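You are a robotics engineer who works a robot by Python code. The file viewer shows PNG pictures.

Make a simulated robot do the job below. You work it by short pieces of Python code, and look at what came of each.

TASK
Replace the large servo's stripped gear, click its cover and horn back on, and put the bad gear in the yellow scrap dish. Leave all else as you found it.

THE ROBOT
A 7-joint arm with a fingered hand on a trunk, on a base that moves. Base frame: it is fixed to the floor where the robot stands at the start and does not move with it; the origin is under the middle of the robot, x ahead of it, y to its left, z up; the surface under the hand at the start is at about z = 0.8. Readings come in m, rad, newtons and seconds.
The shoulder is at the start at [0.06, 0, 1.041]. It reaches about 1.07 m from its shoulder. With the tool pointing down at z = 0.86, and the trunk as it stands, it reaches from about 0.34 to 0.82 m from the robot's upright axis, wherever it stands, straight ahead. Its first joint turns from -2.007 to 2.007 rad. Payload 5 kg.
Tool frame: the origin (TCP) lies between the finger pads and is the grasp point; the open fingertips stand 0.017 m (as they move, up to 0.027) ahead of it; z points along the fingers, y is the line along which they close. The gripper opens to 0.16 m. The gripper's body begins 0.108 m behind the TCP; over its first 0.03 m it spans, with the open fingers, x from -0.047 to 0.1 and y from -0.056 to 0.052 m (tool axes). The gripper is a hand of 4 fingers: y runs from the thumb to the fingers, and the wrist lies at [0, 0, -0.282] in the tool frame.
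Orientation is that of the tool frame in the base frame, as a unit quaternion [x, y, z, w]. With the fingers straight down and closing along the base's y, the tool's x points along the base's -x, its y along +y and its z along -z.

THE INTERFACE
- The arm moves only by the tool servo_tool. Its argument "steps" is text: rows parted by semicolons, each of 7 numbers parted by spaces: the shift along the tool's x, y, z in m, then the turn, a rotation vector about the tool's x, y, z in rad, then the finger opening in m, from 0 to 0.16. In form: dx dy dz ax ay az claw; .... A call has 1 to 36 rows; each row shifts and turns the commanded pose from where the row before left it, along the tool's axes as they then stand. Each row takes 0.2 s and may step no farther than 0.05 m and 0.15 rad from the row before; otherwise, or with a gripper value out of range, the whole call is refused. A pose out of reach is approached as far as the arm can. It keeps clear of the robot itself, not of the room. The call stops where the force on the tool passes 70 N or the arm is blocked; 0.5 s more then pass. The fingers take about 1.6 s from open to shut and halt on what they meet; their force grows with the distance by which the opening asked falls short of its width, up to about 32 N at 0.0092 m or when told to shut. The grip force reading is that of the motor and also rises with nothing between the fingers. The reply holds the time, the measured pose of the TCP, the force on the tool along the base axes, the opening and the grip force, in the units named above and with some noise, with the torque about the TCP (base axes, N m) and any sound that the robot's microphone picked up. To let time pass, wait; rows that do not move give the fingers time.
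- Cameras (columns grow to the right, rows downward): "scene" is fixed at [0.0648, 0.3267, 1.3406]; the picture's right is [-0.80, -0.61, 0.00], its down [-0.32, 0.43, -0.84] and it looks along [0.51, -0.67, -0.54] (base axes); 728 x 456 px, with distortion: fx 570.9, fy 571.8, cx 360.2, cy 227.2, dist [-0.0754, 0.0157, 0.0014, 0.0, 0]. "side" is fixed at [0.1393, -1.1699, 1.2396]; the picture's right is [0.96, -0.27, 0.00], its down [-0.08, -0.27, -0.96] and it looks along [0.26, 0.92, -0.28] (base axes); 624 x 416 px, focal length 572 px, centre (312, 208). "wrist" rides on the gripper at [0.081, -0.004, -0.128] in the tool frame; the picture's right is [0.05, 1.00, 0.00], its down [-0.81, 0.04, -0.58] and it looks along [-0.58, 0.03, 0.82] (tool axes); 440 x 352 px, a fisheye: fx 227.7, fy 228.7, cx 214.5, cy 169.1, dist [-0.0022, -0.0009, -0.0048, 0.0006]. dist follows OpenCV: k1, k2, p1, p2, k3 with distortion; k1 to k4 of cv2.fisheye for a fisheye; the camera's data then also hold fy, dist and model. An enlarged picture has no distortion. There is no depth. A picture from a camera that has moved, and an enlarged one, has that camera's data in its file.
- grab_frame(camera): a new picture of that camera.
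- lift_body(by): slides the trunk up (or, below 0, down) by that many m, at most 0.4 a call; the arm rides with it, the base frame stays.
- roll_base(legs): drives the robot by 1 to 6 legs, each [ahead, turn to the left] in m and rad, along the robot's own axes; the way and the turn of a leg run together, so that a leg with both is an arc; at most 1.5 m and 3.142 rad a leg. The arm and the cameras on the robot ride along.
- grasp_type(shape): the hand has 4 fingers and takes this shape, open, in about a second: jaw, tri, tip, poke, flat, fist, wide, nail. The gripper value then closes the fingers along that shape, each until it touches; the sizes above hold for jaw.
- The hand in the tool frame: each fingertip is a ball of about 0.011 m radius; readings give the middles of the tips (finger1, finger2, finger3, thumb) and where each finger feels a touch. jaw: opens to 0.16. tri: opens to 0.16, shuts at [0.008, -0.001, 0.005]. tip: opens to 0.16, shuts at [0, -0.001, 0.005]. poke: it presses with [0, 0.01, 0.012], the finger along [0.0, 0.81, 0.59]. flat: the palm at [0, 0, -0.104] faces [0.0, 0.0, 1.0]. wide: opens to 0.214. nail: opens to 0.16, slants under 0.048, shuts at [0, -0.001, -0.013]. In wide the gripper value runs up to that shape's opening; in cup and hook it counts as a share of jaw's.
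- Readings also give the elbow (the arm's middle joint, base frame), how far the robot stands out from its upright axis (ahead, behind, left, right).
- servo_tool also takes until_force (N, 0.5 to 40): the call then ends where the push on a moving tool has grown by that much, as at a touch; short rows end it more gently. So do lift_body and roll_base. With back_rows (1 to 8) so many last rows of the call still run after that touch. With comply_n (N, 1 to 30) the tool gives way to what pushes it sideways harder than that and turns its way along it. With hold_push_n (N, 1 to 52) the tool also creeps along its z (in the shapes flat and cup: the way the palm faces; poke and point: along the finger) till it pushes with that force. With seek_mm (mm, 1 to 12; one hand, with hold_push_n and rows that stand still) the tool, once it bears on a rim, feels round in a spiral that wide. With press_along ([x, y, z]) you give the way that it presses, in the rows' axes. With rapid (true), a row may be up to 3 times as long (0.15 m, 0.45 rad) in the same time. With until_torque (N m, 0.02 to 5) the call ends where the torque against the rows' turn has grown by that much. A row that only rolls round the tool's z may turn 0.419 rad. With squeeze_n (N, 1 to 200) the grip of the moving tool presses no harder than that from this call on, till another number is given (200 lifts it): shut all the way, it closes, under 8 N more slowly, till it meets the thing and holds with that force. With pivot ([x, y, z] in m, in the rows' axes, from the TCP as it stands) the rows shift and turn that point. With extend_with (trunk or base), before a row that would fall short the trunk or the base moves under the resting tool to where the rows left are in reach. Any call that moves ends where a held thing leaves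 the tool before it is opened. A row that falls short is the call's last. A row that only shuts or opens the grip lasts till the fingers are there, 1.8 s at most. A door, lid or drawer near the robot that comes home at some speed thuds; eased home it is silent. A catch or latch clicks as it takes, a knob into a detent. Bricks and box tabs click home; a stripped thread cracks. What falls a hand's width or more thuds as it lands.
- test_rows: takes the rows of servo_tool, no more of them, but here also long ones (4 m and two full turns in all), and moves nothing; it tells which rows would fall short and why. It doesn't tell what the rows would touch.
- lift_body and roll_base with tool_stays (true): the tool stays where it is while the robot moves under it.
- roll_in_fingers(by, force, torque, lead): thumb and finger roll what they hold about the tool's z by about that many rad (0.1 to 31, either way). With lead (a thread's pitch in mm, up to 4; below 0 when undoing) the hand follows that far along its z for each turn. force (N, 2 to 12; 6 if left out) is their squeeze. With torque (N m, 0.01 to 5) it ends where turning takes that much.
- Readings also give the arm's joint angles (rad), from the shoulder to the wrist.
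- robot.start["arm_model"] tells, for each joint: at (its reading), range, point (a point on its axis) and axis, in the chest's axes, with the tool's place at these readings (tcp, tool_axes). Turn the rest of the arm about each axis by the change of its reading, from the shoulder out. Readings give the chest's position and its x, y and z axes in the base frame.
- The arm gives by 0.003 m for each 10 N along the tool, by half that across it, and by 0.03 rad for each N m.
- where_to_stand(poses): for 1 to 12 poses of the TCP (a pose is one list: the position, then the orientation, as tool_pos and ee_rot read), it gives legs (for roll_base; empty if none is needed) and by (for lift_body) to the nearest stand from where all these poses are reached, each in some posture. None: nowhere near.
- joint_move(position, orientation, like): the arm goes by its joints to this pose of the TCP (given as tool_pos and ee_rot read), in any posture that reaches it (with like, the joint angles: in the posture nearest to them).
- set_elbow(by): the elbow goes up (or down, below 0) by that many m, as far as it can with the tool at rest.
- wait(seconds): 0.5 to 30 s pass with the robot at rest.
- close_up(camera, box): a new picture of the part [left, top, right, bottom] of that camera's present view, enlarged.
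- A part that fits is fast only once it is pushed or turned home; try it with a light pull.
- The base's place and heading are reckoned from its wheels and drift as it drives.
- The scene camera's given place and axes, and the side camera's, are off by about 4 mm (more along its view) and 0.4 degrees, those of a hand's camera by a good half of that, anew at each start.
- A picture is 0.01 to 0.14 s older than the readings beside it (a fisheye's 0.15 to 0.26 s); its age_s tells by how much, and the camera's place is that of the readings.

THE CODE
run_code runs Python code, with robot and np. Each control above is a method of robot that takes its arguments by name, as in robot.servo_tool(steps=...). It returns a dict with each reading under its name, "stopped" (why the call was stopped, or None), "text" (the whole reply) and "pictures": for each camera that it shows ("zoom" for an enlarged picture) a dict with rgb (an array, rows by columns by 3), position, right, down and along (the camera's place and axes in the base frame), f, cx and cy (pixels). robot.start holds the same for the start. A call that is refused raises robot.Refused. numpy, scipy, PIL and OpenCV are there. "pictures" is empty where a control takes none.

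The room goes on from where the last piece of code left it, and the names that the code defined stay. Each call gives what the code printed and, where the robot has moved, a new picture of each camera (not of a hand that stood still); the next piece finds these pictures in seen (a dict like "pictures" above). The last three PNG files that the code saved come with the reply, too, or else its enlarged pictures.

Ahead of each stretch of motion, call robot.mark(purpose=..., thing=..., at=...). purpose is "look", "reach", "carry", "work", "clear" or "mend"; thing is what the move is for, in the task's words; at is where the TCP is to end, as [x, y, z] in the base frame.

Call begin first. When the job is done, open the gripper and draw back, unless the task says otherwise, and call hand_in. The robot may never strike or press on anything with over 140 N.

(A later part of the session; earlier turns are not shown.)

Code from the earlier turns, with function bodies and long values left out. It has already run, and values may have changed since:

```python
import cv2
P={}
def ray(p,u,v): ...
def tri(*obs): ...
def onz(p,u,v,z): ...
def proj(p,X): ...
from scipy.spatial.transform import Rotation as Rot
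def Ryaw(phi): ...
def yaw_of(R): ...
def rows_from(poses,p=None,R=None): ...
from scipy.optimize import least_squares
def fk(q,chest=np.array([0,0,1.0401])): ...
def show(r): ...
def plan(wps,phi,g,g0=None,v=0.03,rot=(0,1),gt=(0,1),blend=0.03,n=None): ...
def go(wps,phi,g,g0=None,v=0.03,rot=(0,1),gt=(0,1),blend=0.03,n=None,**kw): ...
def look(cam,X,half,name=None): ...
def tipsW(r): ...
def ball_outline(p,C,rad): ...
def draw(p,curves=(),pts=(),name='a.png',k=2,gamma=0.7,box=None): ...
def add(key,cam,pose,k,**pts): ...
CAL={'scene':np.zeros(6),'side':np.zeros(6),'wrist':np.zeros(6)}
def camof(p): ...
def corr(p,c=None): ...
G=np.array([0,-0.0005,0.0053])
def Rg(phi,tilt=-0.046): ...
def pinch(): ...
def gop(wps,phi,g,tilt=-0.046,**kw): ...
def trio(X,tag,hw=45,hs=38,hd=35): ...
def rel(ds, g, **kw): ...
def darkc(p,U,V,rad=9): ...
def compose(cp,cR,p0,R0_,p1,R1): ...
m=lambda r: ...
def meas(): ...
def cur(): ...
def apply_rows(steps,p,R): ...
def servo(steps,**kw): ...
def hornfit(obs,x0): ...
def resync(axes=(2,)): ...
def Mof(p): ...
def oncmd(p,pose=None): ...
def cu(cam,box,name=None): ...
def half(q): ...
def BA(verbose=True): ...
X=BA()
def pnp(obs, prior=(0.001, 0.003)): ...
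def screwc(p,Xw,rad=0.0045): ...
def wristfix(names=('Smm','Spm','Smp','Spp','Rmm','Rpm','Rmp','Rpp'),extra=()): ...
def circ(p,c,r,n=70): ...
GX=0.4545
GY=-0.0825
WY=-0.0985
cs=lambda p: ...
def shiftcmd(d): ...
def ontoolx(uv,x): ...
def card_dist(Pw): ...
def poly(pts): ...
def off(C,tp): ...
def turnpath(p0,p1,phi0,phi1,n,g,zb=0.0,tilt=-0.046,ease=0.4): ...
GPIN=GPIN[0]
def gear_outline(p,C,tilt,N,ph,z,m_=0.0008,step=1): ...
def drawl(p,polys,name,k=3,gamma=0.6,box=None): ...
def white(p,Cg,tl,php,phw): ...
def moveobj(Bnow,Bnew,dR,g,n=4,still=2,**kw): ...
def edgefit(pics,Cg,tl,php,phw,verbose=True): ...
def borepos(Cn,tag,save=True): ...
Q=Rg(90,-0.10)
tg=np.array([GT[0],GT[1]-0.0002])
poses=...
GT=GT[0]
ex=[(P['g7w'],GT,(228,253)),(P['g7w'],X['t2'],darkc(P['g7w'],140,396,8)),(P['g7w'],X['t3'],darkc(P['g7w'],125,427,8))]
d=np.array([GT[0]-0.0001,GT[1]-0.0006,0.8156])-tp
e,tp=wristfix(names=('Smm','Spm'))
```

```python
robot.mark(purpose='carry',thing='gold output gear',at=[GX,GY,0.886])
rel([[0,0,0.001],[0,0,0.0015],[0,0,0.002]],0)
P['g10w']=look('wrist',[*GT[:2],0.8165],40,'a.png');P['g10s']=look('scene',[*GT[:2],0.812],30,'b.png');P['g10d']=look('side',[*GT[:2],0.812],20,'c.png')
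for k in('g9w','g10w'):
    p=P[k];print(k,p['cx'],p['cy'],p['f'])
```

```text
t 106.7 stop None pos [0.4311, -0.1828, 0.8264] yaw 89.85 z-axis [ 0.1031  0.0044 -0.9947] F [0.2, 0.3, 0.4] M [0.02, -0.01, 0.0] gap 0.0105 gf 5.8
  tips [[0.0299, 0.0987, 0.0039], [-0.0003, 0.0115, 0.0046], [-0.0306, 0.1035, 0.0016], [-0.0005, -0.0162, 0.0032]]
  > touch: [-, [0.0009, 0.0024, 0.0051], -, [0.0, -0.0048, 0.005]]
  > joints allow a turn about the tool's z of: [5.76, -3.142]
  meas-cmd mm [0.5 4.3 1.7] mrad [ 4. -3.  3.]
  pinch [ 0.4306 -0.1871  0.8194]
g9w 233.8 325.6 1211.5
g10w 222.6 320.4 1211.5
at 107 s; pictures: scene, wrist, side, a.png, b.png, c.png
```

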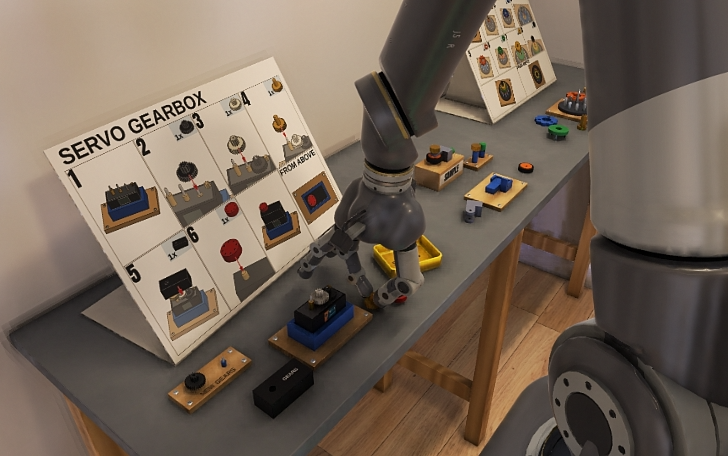

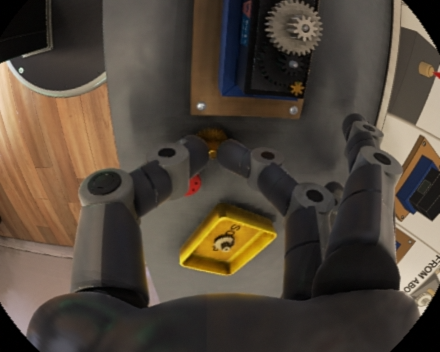

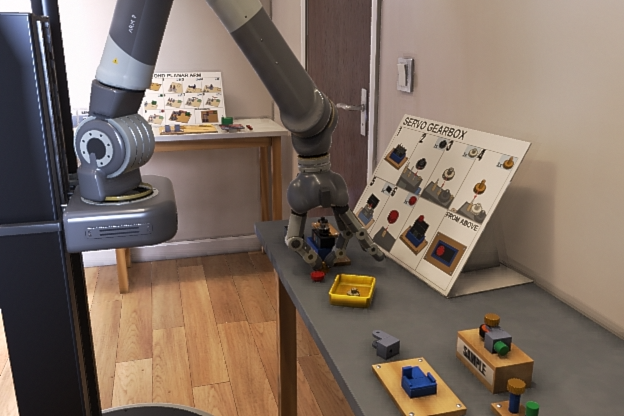

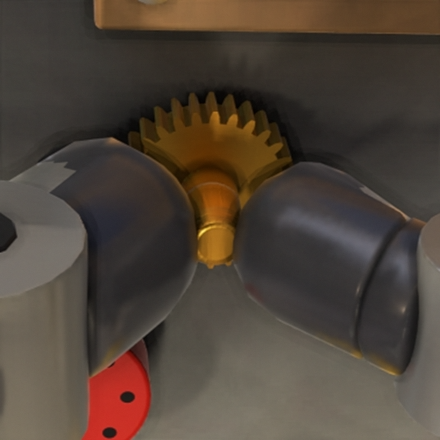

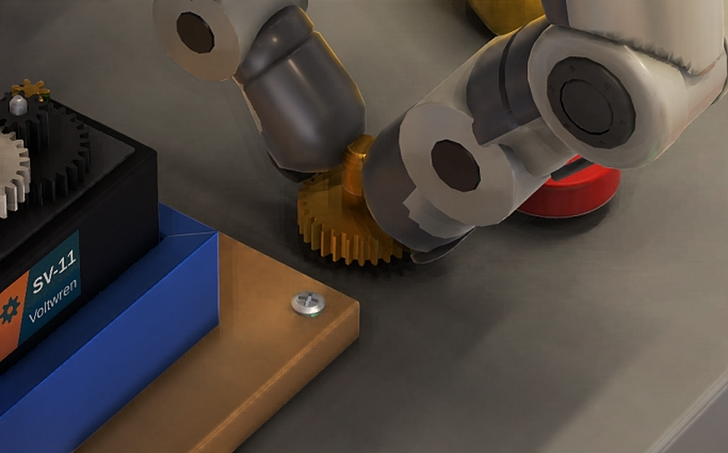

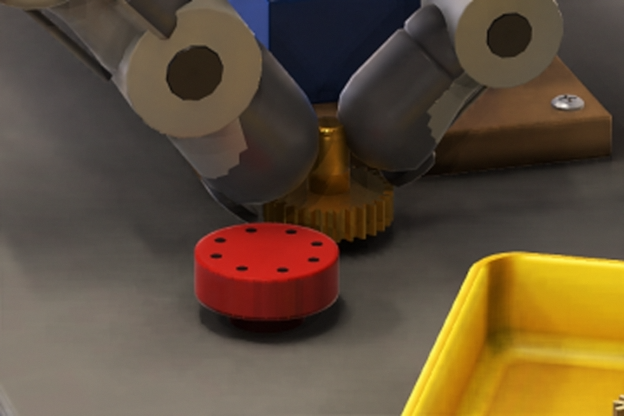

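```python
Q=cur()[1];tg=np.array([0.4547,-0.0842])
p0=pinch()
poses=plan([np.array(w)-Q.apply(G) for w in ([p0[0],p0[1],0.902],[*tg,0.904],[*tg,0.8945])],Q,0,v=0.022,blend=0.018)
servo(rows_from(poses+[poses[-1]]*2))
P['q1w']=look('wrist',pinch()-[0,0,0.008],36);P['q1s']=look('scene',[GX,GY,0.878],26);P['q1d']=look('side',[GX,GY,0.882],17)
draw(P['q1w'],name='a.png',gamma=0.55);draw(P['q1s'],name='b.png',gamma=0.6);draw(P['q1d'],name='c.png',gamma=0.6)
e,tp=wristfix()
```

```text
t 109.8 stop None pos [0.4561, -0.081, 0.9012] yaw 89.85 z-axis [ 0.1031  0.0044 -0.9947] F [-0.5, 0.3, -0.4] M [-0.01, 0.03, 0.01] gap 0.0105 gf 6.5
  tips [[0.0298, 0.0983, 0.0043], [-0.0003, 0.0115, 0.0046], [-0.0306, 0.1035, 0.0016], [-0.0005, -0.0162, 0.0032]]
  > mean force: [0.41, -0.37, -0.13]
  > touch: [-, [0.0015, 0.0024, 0.0053], -, [0.0005, -0.005, 0.0051]]
  > joints allow a turn about the tool's z of: [3.491, -2.618]
  meas-cmd mm [1.4 3.2 1.4] mrad [ 4. -3.  3.]
['Smp', 'Spp']
pnp [-0.1 -1.3 -1.8  4.   0.1 -0.6] res [-0.2  0.   0.2 -0.1]
true pinch [ 0.4544 -0.0815  0.8949] minus cmd mm [-0.3  2.7  0.3] rot mrad [3.9 0.5 0.9]
at 110 s; pictures: scene, wrist, side, a.png, b.png, c.png
```

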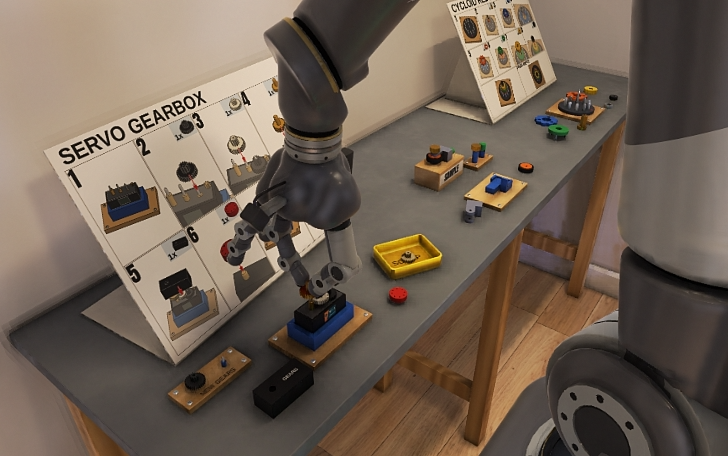

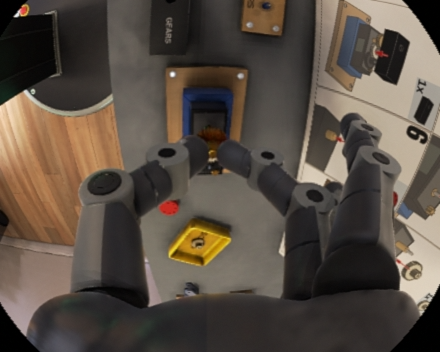

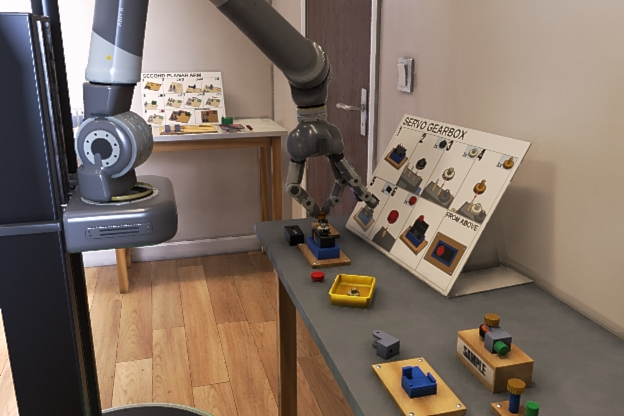

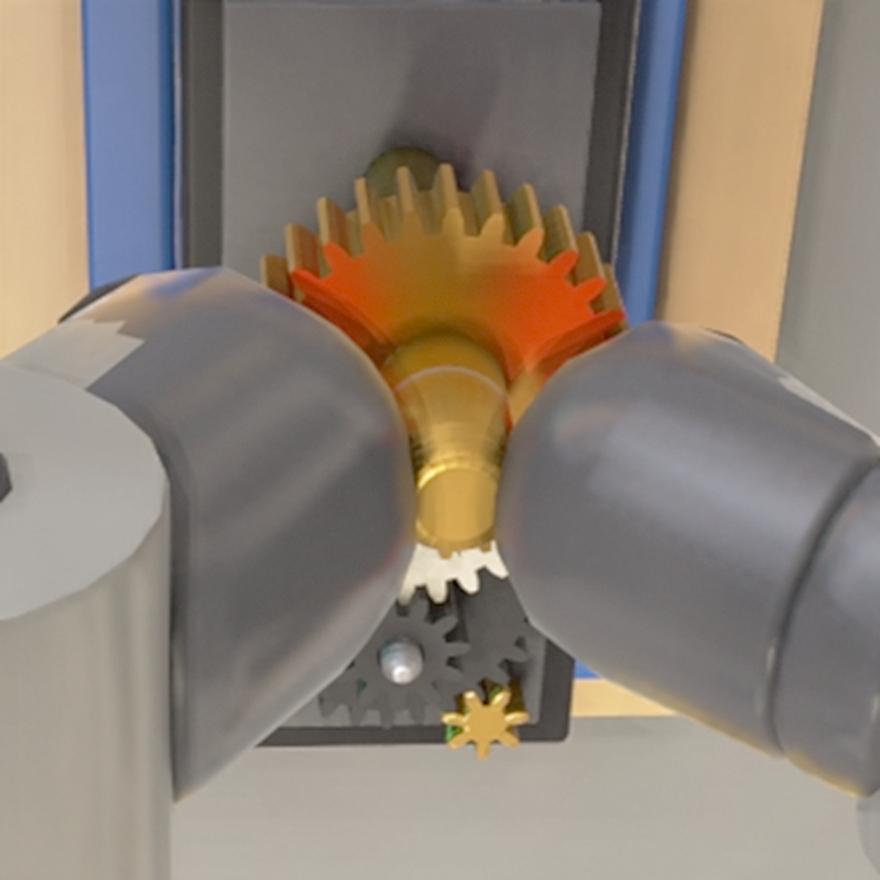

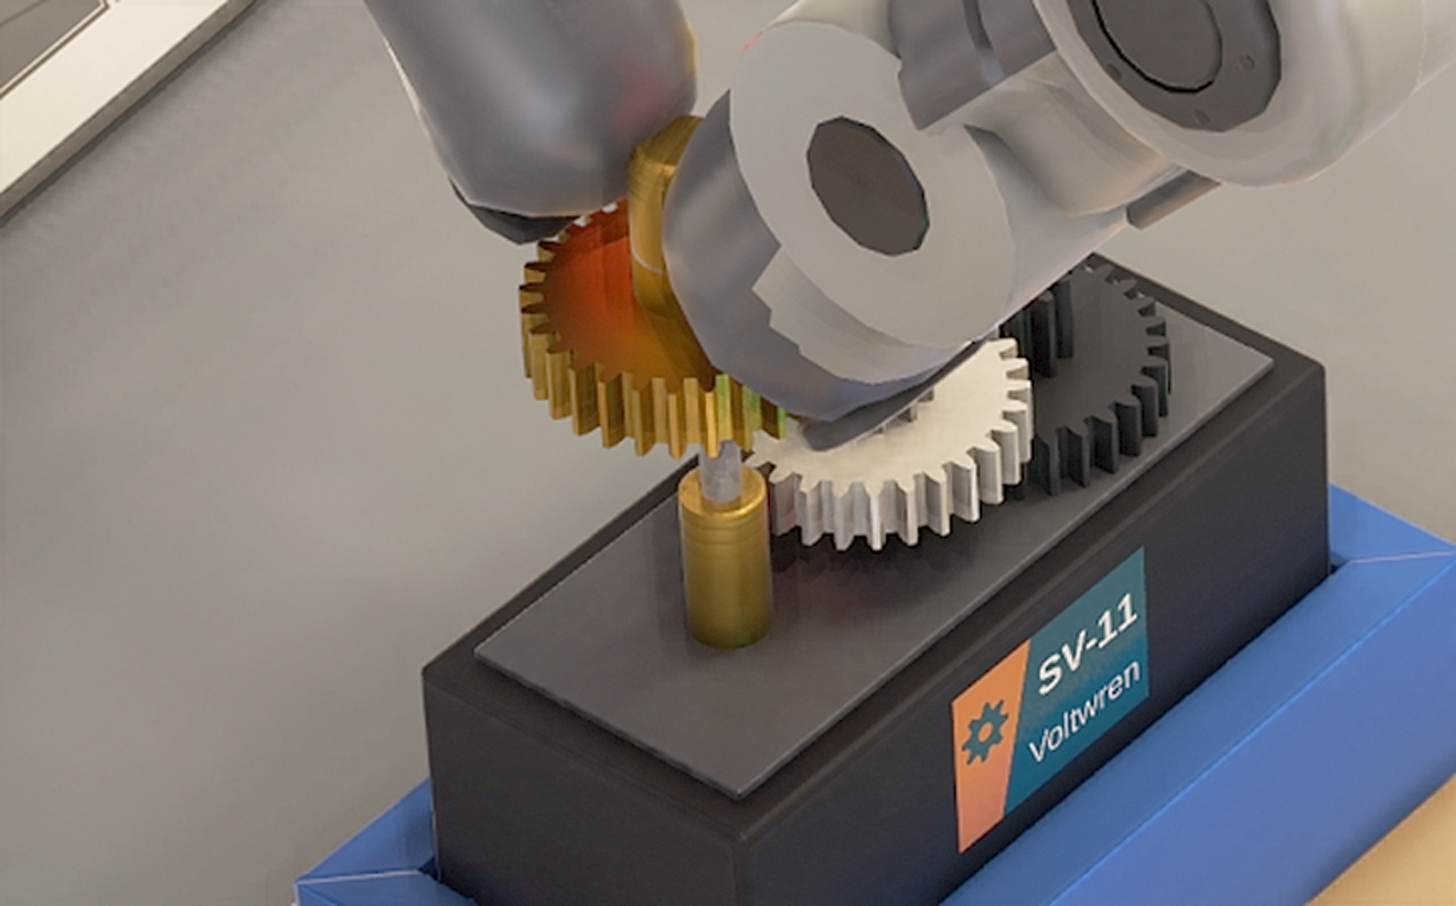

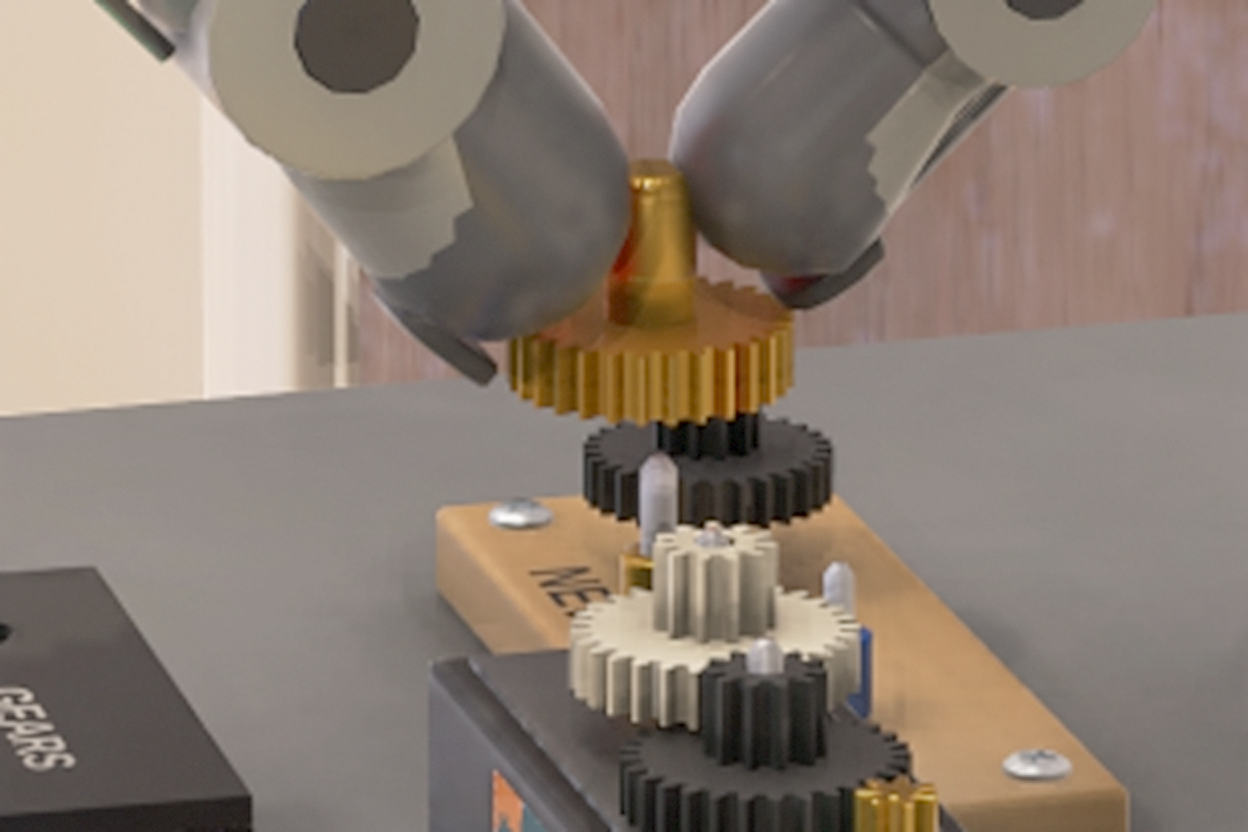

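```python
s_,d_=corr(P['q1s']),corr(P['q1d'])
e,tp=wristfix(names=('Smp','Spp'),extra=[(P['q1w'],np.array([0.4544,-0.1148,0.8668]),half((402,668)))])
w_=corr(P['q1w'],CAL['wrist']+e)
def goldfit(data,x0,extra=None):
    def f(x):
        R=Rot.from_rotvec([x[3],x[4],0]);a=x[5]+np.arange(29)*2*np.pi/29;res=[]
        for p,lev,qs in data:
            if lev=='shaft':M=np.array([proj(p,x[:3]+R.apply([0,0,0.0189]))])
            else:M=np.array([proj(p,w) for w in x[:3]+R.apply(np.c_[0.0124*np.cos(a),0.0124*np.sin(a),0*a+(x[6] if lev=='top' else 0)])])
            for q in qs:
                dd=M-half(q);res+=list(dd[np.argmin((dd**2).sum(1))]*(2 if lev=='shaft' else 1))
        return np.r_[res,(x[6]-0.006)/0.0003]
    best=None
    for ph in x0[5]+np.linspace(0,2*np.pi/29,4,endpoint=False):
        s=least_squares(f,np.r_[x0[:5],ph,0.006],x_scale=[.001]*3+[.1]*3+[.001],loss='soft_l1',max_nfev=20)
        if best is None or s.cost<best.cost:best=s
    print(best.x.round(4),np.sqrt((best.fun**2).mean()).round(2));return best.x
data=[(w_,'bot',[(265,256),(289,224),(321,198),(359,178),(402,167),(445,165),(487,170),(527,183),(561,206),(589,233)]),
(w_,'top',[(292,270),(328,243),(366,224),(409,213),(452,210),(497,215),(538,229),(573,251),(603,279),(624,313)]),(w_,'shaft',[(456,508)]),
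(s_,'bot',[(609,448),(642,456),(677,458),(713,455),(579,434),(555,417)]),(d_,'bot',[(620,422),(644,424),(671,424),(699,422),(724,417),(746,411)]),(d_,'shaft',[(653,169)])]
xg=goldfit(data,np.array([0.4545,-0.0802,0.880,0,0,1.57]))
def gold(p,x):
    R=Rot.from_rotvec([x[3],x[4],0]);t=np.linspace(0,2*np.pi,30)
    return [(gear_outline(p,x[:3],x[3:5],29,x[5],0),(0,200,255)),(gear_outline(p,x[:3],x[3:5],29,x[5],x[6]),(255,0,255)),(np.array([proj(p,x[:3]+R.apply([0.003*np.cos(a),0.003*np.sin(a),0.0189])) for a in t]),(0,255,0))]
drawl(s_,gold(s_,xg),'a.png',k=4,box=[245,45,445,250]);drawl(d_,gold(d_,xg),'b.png',k=5,box=[240,70,410,225])
p=corr(P['n7s']);drawl(p,white(p,[0.4544,-0.0987,0.8705],(0,0),1.896,1.679),'c.png',k=4,box=[265,100,465,300])
```

```text
['Smp', 'Spp']
pnp [-0.6 -1.  -2.2  4.4  1.1  1.6] res [ 0.3  0.1  0.  -0.5 -0.3  0.2]
true pinch [ 0.4541 -0.0815  0.8953] minus cmd mm [-0.6  2.7  0.8] rot mrad [ 4.5 -1.6 -0.2]
[ 0.4541 -0.0807  0.8793  0.0197 -0.0095  1.5455  0.006 ] 1.69
at 110 s; pictures: a.png, b.png, c.png
```

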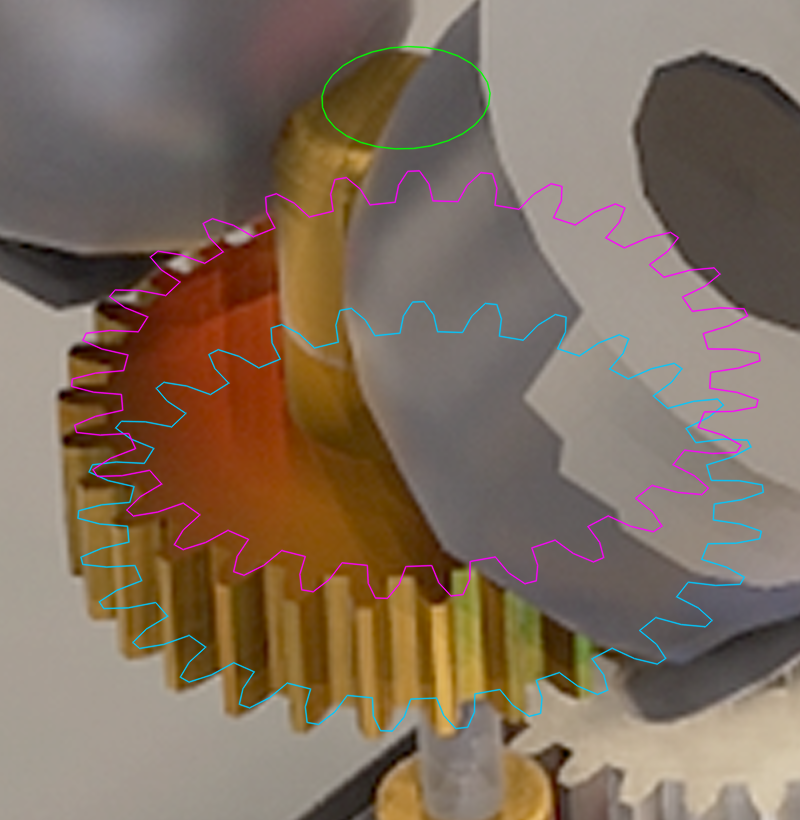

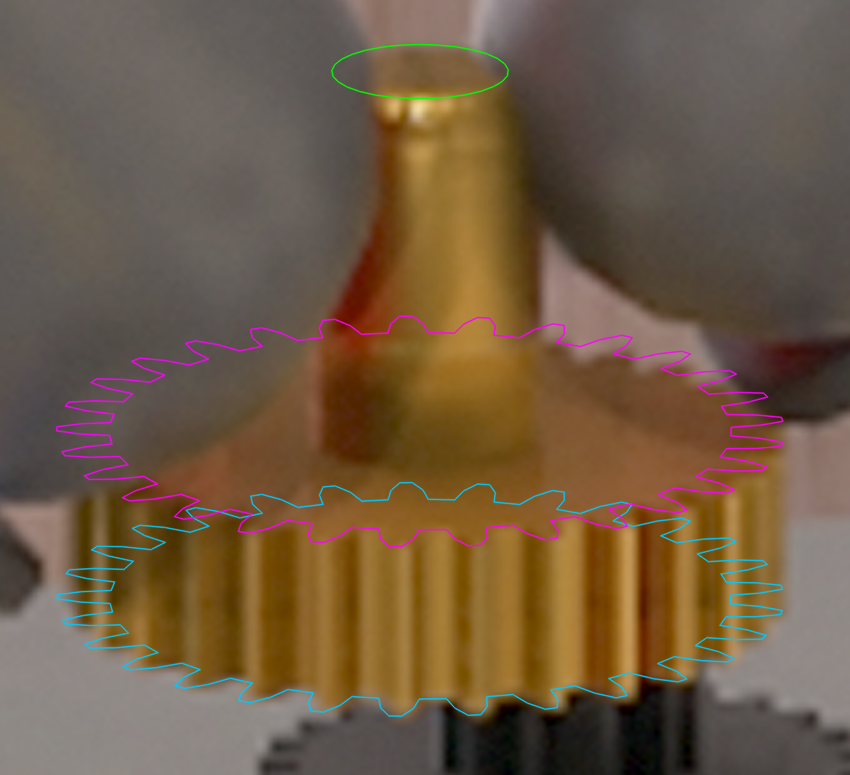

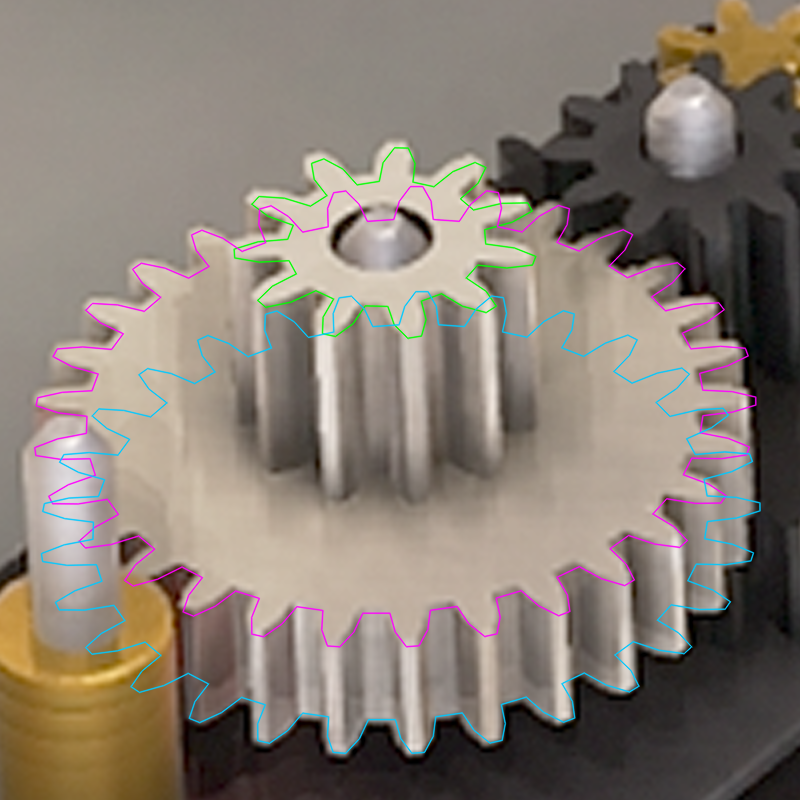

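```python
def goldfit(data,x0,N=29,wrist=None):
    def f(x):
        R=Rot.from_rotvec([x[3],x[4],0]);a=x[5]+np.arange(N)*2*np.pi/N;res=[]
        for p,lev,qs in data:
            o=x[:3]+(x[8:11] if p is wrist else 0)
            if lev=='shaft':M=np.array([proj(p,o+R.apply([0,0,0.0189]))])
            else:
                W=o+R.apply(np.c_[x[7]*np.cos(a),x[7]*np.sin(a),0*a+(x[6] if lev=='top' else 0)])-p['position']
                c=np.c_[W@p['right'],W@p['down'],W@p['along']];M=c[:,:2]/c[:,2:]*p['f']+[p['cx'],p['cy']]
            for q in qs:
                dd=M-half(q);res+=list(dd[np.argmin((dd**2).sum(1))]*(2 if lev=='shaft' else 1))
        return np.r_[res,(x[6]-0.006)/0.0003,(x[7]-0.0124)/0.0002,x[8:11]/0.001]
    best=None
    for ph in x0[5]+np.linspace(0,2*np.pi/N,6,endpoint=False):
      for dy in (-0.0007,0,0.0007):
        s=least_squares(f,np.r_[x0[:3]+[0,dy,0],x0[3:5],ph,0.006,0.0124,0,0,0],x_scale=[.001]*3+[.1]*3+[.001]*5,loss='soft_l1',max_nfev=25)
        if best is None or s.cost<best.cost:best=s
    print(N,best.x.round(4),np.sqrt((best.fun**2).mean()).round(2));return best.x
data[3]=(s_,'bot',[(608,448),(642,456),(677,458),(713,456),(579,434),(553,417),(536,398)])
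data.append((s_,'top',[(525,264),(520,287),(522,308),(539,241),(676,393),(712,392)]))
xg=goldfit(data,np.array([0.4545,-0.0802,0.8795,0,0,1.57]),wrist=w_)
drawl(s_,gold(s_,xg),'a.png',k=4,box=[245,45,445,250]);drawl(d_,gold(d_,xg),'b.png',k=5,box=[240,70,410,225])
xw=xg.copy();xw[:3]+=xg[8:11];drawl(w_,gold(w_,xw),'c.png',k=4,box=[115,70,325,300])
```

```text
29 [ 4.5430e-01 -8.0200e-02  8.7900e-01  1.6500e-02 -1.0900e-02  1.5504e+00
  6.0000e-03  1.2200e-02 -3.0000e-04 -1.0000e-04  1.0000e-03] 1.13
at 110 s; pictures: a.png, b.png, c.png
```

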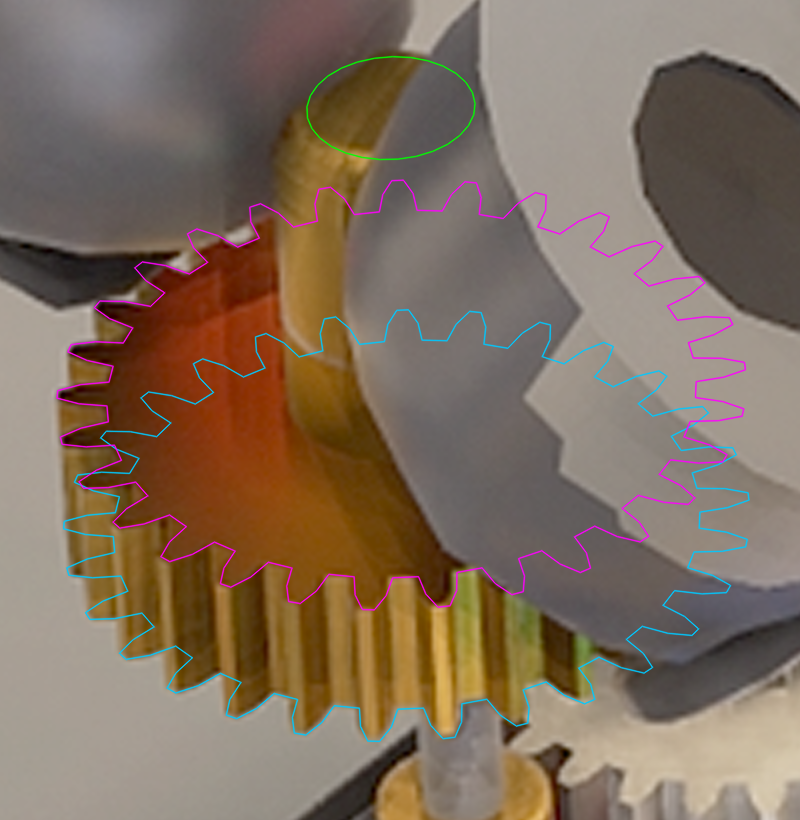

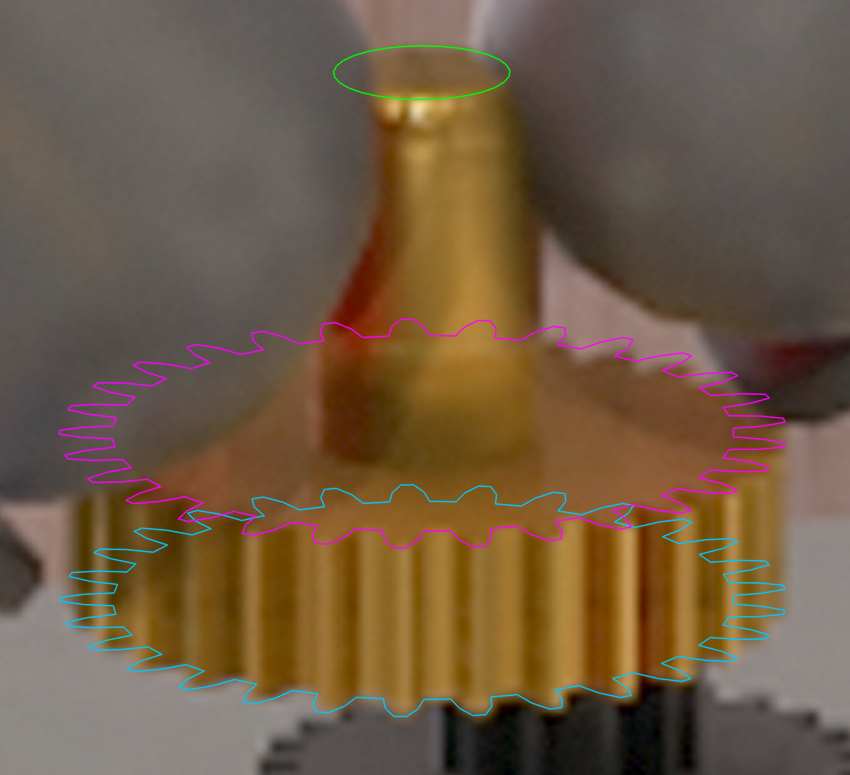

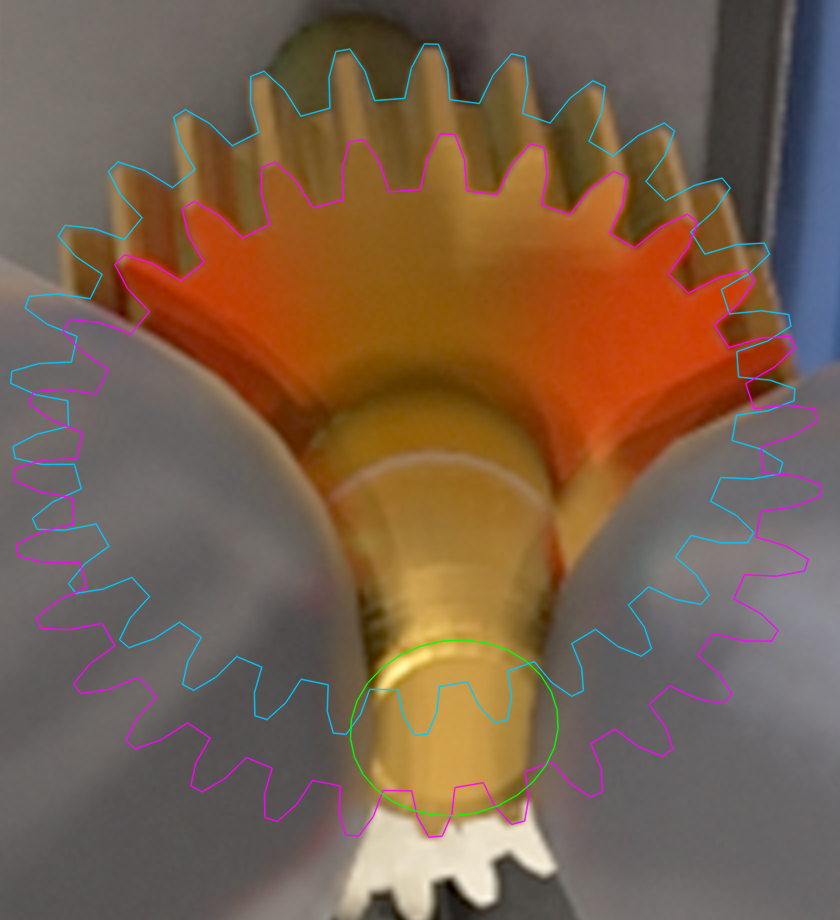

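```python
shiftcmd(tp-pinch())
dR=Rot.from_rotvec([0,0,-0.103])*Rot.from_rotvec([-0.008,0.006,0])
moveobj(np.array([0.4544,-0.0803,0.879]),[0.4545,-0.0818,0.8752],dR,0)
xg2=xg.copy();xg2[:3]=[0.4545,-0.0825,0.875];xg2[3:5]=[0.008,-0.005];xg2[5]-=0.103
P['q2w']=look('wrist',pinch()-[0,0,0.008],36);P['q2s']=look('scene',[GX,GY,0.878],26);P['q2d']=look('side',[GX,GY,0.878],17)
s_,d_=corr(P['q2s']),corr(P['q2d'])
draw(P['q2w'],name='a.png',gamma=0.55);draw(P['q2s'],name='b.png',gamma=0.6);draw(P['q2d'],name='c.png',gamma=0.6)
```

```text
t 111.1 stop None pos [0.4553, -0.0842, 0.8968] yaw 95.75 z-axis [ 0.0914 -0.0117 -0.9958] F [0.7, -0.2, -0.9] M [0.01, 0.02, 0.0] gap 0.0105 gf 5.9
  tips [[0.0298, 0.0983, 0.0043], [-0.0003, 0.0115, 0.0046], [-0.0306, 0.1035, 0.0016], [-0.0005, -0.0162, 0.0032]]
  > mean force: [-0.08, -0.2, -0.12]
  > touch: [-, [0.0008, 0.0033, 0.0056], -, [0.0, -0.0052, 0.0047]]
  > joints allow a turn about the tool's z of: [3.316, -2.618]
  meas-cmd mm [ 1.1 -1.4 -0. ] mrad [6. 1. 2.]
  pinch [ 0.4542 -0.0829  0.8915]
at 111 s; pictures: scene, wrist, side, a.png, b.png, c.png
```

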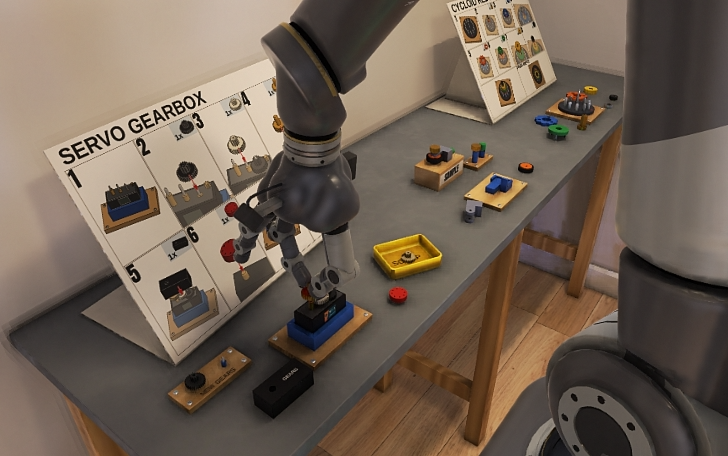

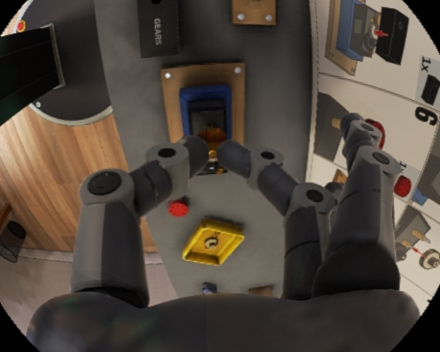

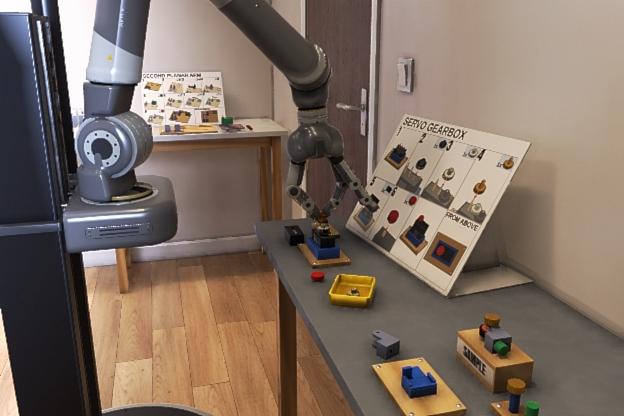

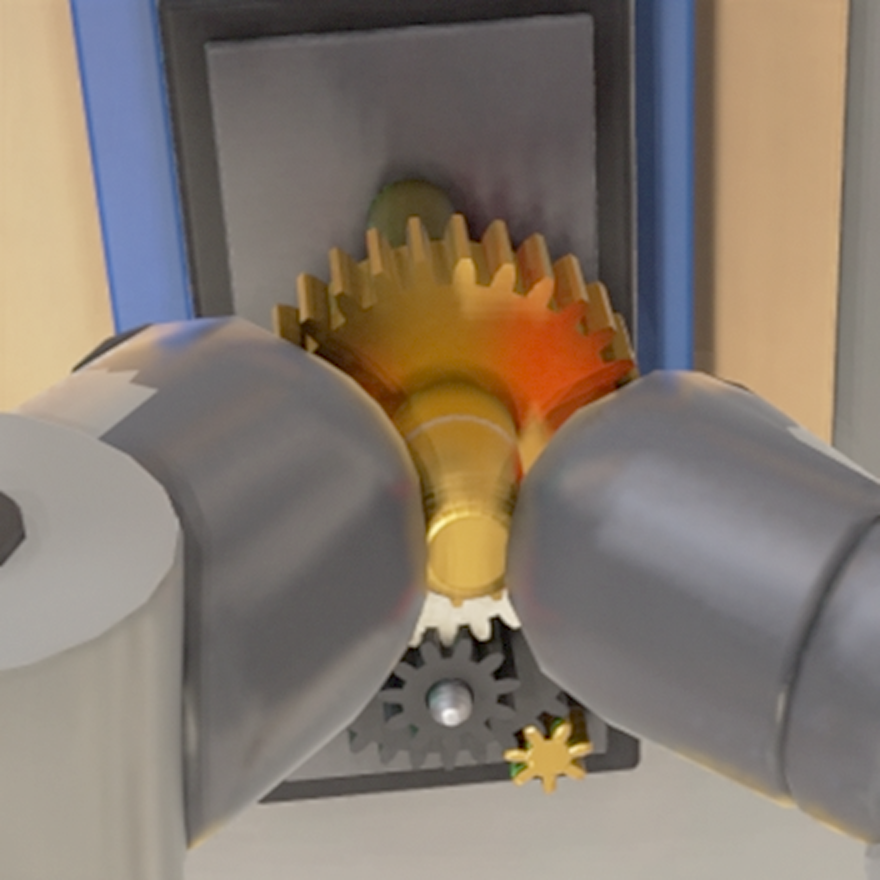

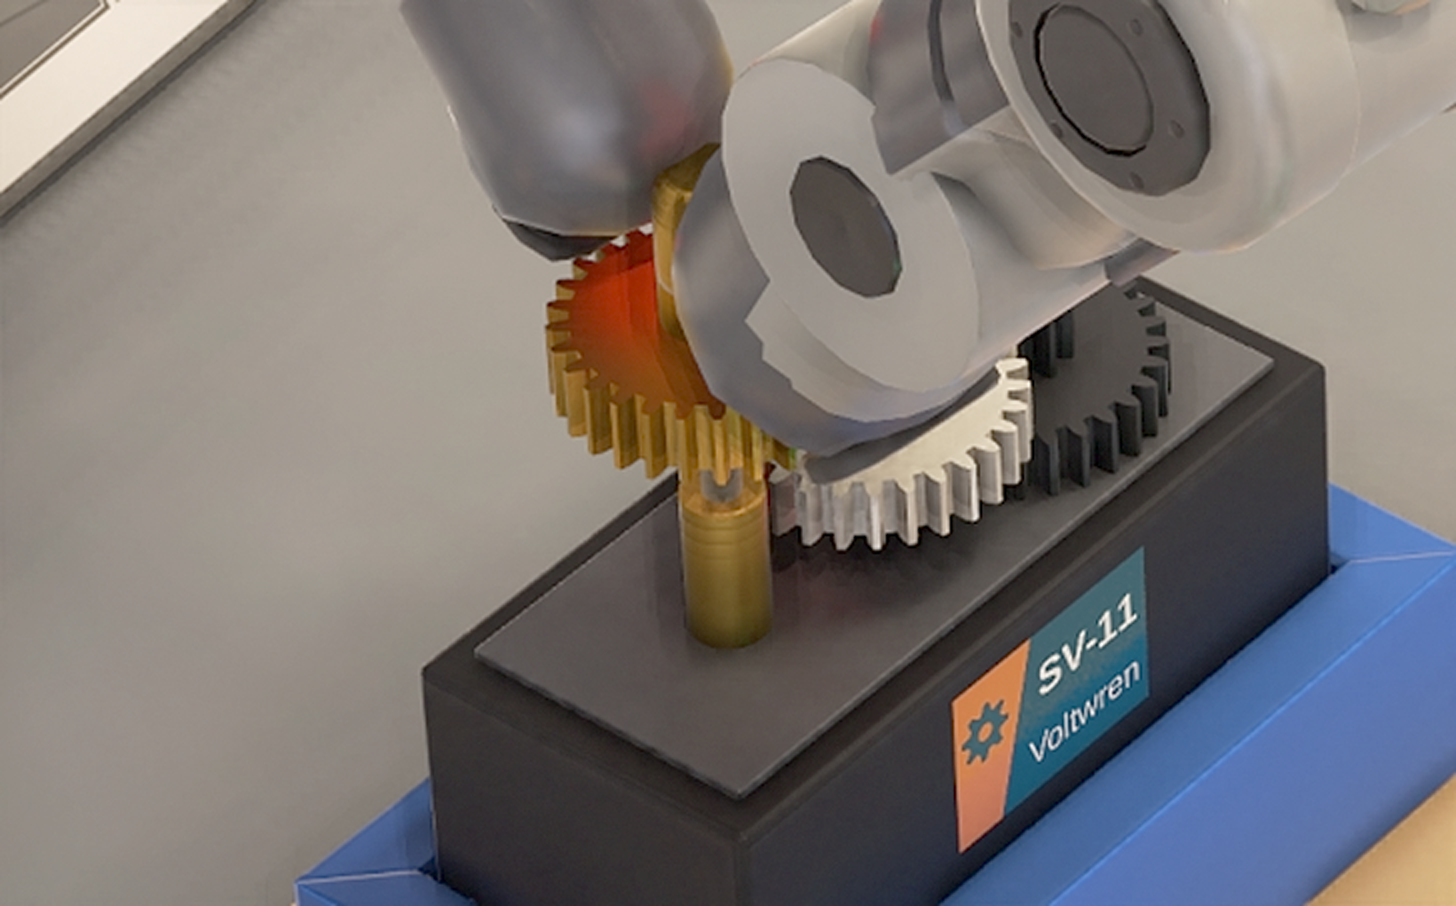

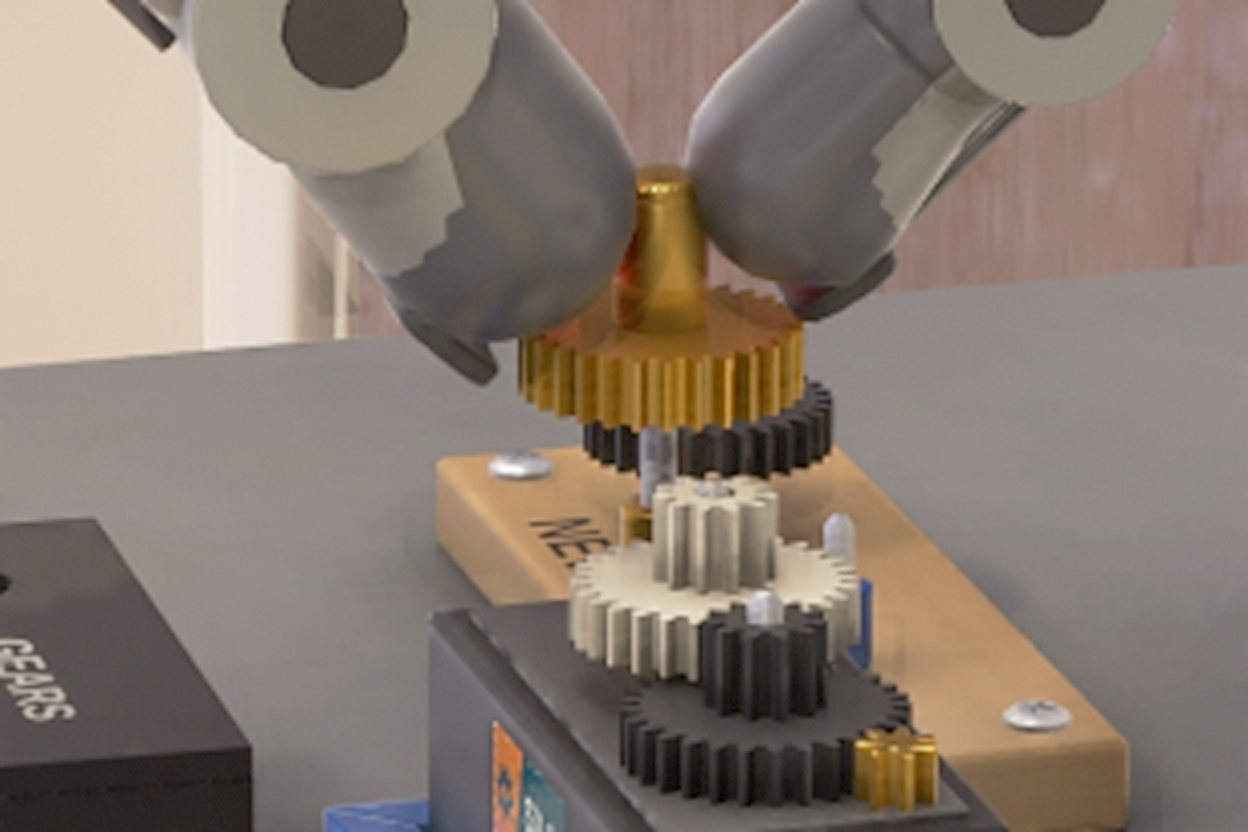

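```python
data=[(s_,'bot',[(560,415),(574,436),(593,454),(621,468),(654,478),(689,484),(724,485),(758,481)]),(s_,'top',[(560,281),(548,304),(545,326),(550,349),(575,260),(688,417),(720,417)]),
(d_,'bot',[(589,426),(617,431),(643,431),(669,431),(696,429),(722,424),(746,419),(768,412)]),(d_,'shaft',[(662,175)])]
def transfit(data,x):
    R=Rot.from_rotvec([x[3],x[4],0])
    def f(y):
        a=y[3]+np.arange(29)*2*np.pi/29;res=[]
        for p,lev,qs in data:
            if lev=='shaft':M=np.array([proj(p,y[:3]+R.apply([0,0,0.0189]))])
            else:
                W=y[:3]+R.apply(np.c_[0.01235*np.cos(a),0.01235*np.sin(a),0*a+(0.006 if lev=='top' else 0)])-p['position']
                c=np.c_[W@p['right'],W@p['down'],W@p['along']];M=c[:,:2]/c[:,2:]*p['f']+[p['cx'],p['cy']]
            for q in qs:
                dd=M-half(q);res+=list(dd[np.argmin((dd**2).sum(1))]*(3 if lev=='shaft' else 1))
        return np.r_[res,(y[3]-x[5])/0.01]
    ss=[least_squares(f,np.r_[x[:3]+[0,dy,0],x[5]],x_scale=[.001]*3+[.1],loss='soft_l1') for dy in(-0.001,0,0.001)]
    s=min(ss,key=lambda s:s.cost);print(s.x.round(4),np.sqrt((s.fun**2).mean()).round(2));o=x.copy();o[:3]=s.x[:3];o[5]=s.x[3];return o
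xg2=transfit(data,xg2);print('diff',((xg2[:3]-GPIN)*1000).round(1))
drawl(s_,gold(s_,xg2),'a.png',k=4,box=[255,55,455,260]);drawl(d_,gold(d_,xg2),'b.png',k=5,box=[245,70,415,230])
```

```text
[ 0.4545 -0.083   0.8749  1.4588] 1.81
diff [-0.  -0.5  2. ]
at 111 s; pictures: a.png, b.png
```

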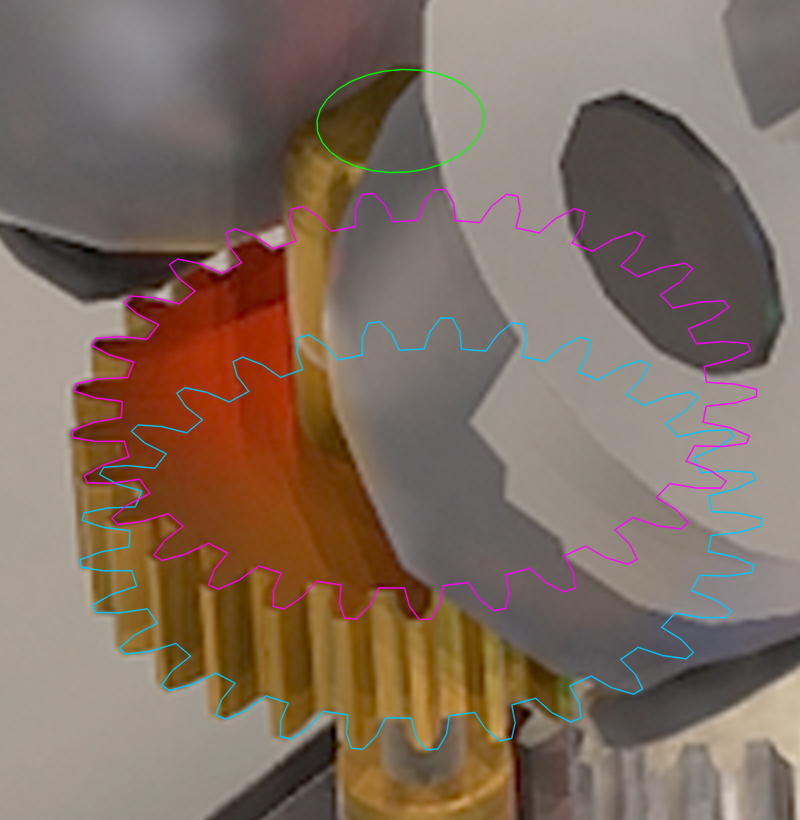

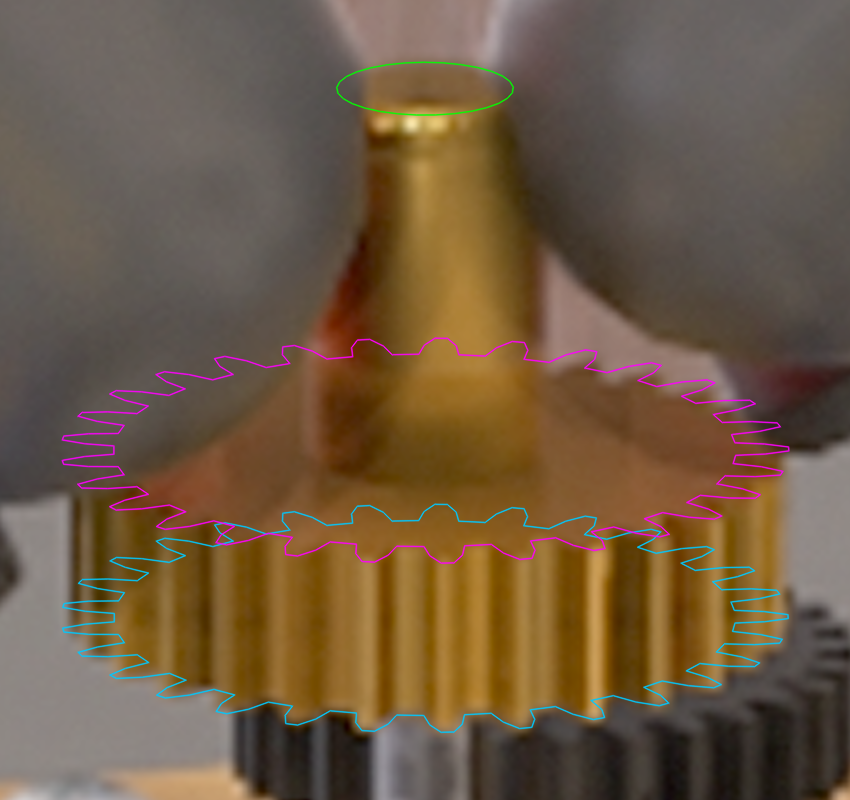

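```python
def track(p0,p1,X0,box):
    a=p0['rgb'][box[1]:box[3],box[0]:box[2]].astype(np.float32);b=p1['rgb'].astype(np.float32)
    r_=cv2.matchTemplate(b,a,cv2.TM_CCOEFF_NORMED);_,mx,_,(u,v)=cv2.minMaxLoc(r_)
    du=0.5*(r_[v,u-1]-r_[v,u+1])/(r_[v,u-1]-2*r_[v,u]+r_[v,u+1]);dv=0.5*(r_[v-1,u]-r_[v+1,u])/(r_[v-1,u]-2*r_[v,u]+r_[v+1,u])
    return proj(p0,X0)+[u+du-box[0],v+dv-box[1]],mx
def goldtrack(tag):
    P[tag+'s']=look('scene',[GX,GY,0.878],26);P[tag+'d']=look('side',[GX,GY,0.878],17)
    a,b=corr(P[tag+'s']),corr(P[tag+'d'])
    ua,ma=track(corr(P['q2s']),a,xg2[:3],[268,125,345,225]);ub,mb=track(corr(P['q2d']),b,xg2[:3],[262,140,400,205])
    t=tri((a,*ua),(b,*ub));print('bottom',t,ma,mb,'diff',((t[0]-GPIN)*1000).round(1))
    draw(a,name='b.png',gamma=0.6);draw(b,name='c.png',gamma=0.6);return t[0]
robot.mark(purpose='work',thing='gold output gear',at=[GX,GY,0.886])
rel([[0,0,-0.001]]*4+[[0,0,0]],0,until_force=2.5)
t=goldtrack('q3')
```

```text
t 112.4 stop None pos [0.4554, -0.0829, 0.8926] yaw 95.75 z-axis [ 0.0914 -0.0117 -0.9958] F [-0.2, 0.4, 0.1] M [0.04, 0.04, 0.01] gap 0.0105 gf 5.8
  tips [[0.0298, 0.0983, 0.0043], [-0.0003, 0.0115, 0.0046], [-0.0306, 0.1035, 0.0016], [-0.0005, -0.0162, 0.0032]]
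  > touch: [-, [0.0005, 0.0033, 0.0051], -, [0.0005, -0.0049, 0.0049]]
  > joints allow a turn about the tool's z of: [3.316, -2.793]
  meas-cmd mm [ 1.2 -0.1 -0.2] mrad [6. 1. 2.]
  pinch [ 0.4542 -0.0829  0.8875]
bottom (array([ 0.4548, -0.0824,  0.8701]), [0.3, 0.3]) 0.8783305883407593 0.847910463809967 diff [ 0.3  0.1 -2.8]
at 112 s; pictures: scene, wrist, side, b.png, c.png
```

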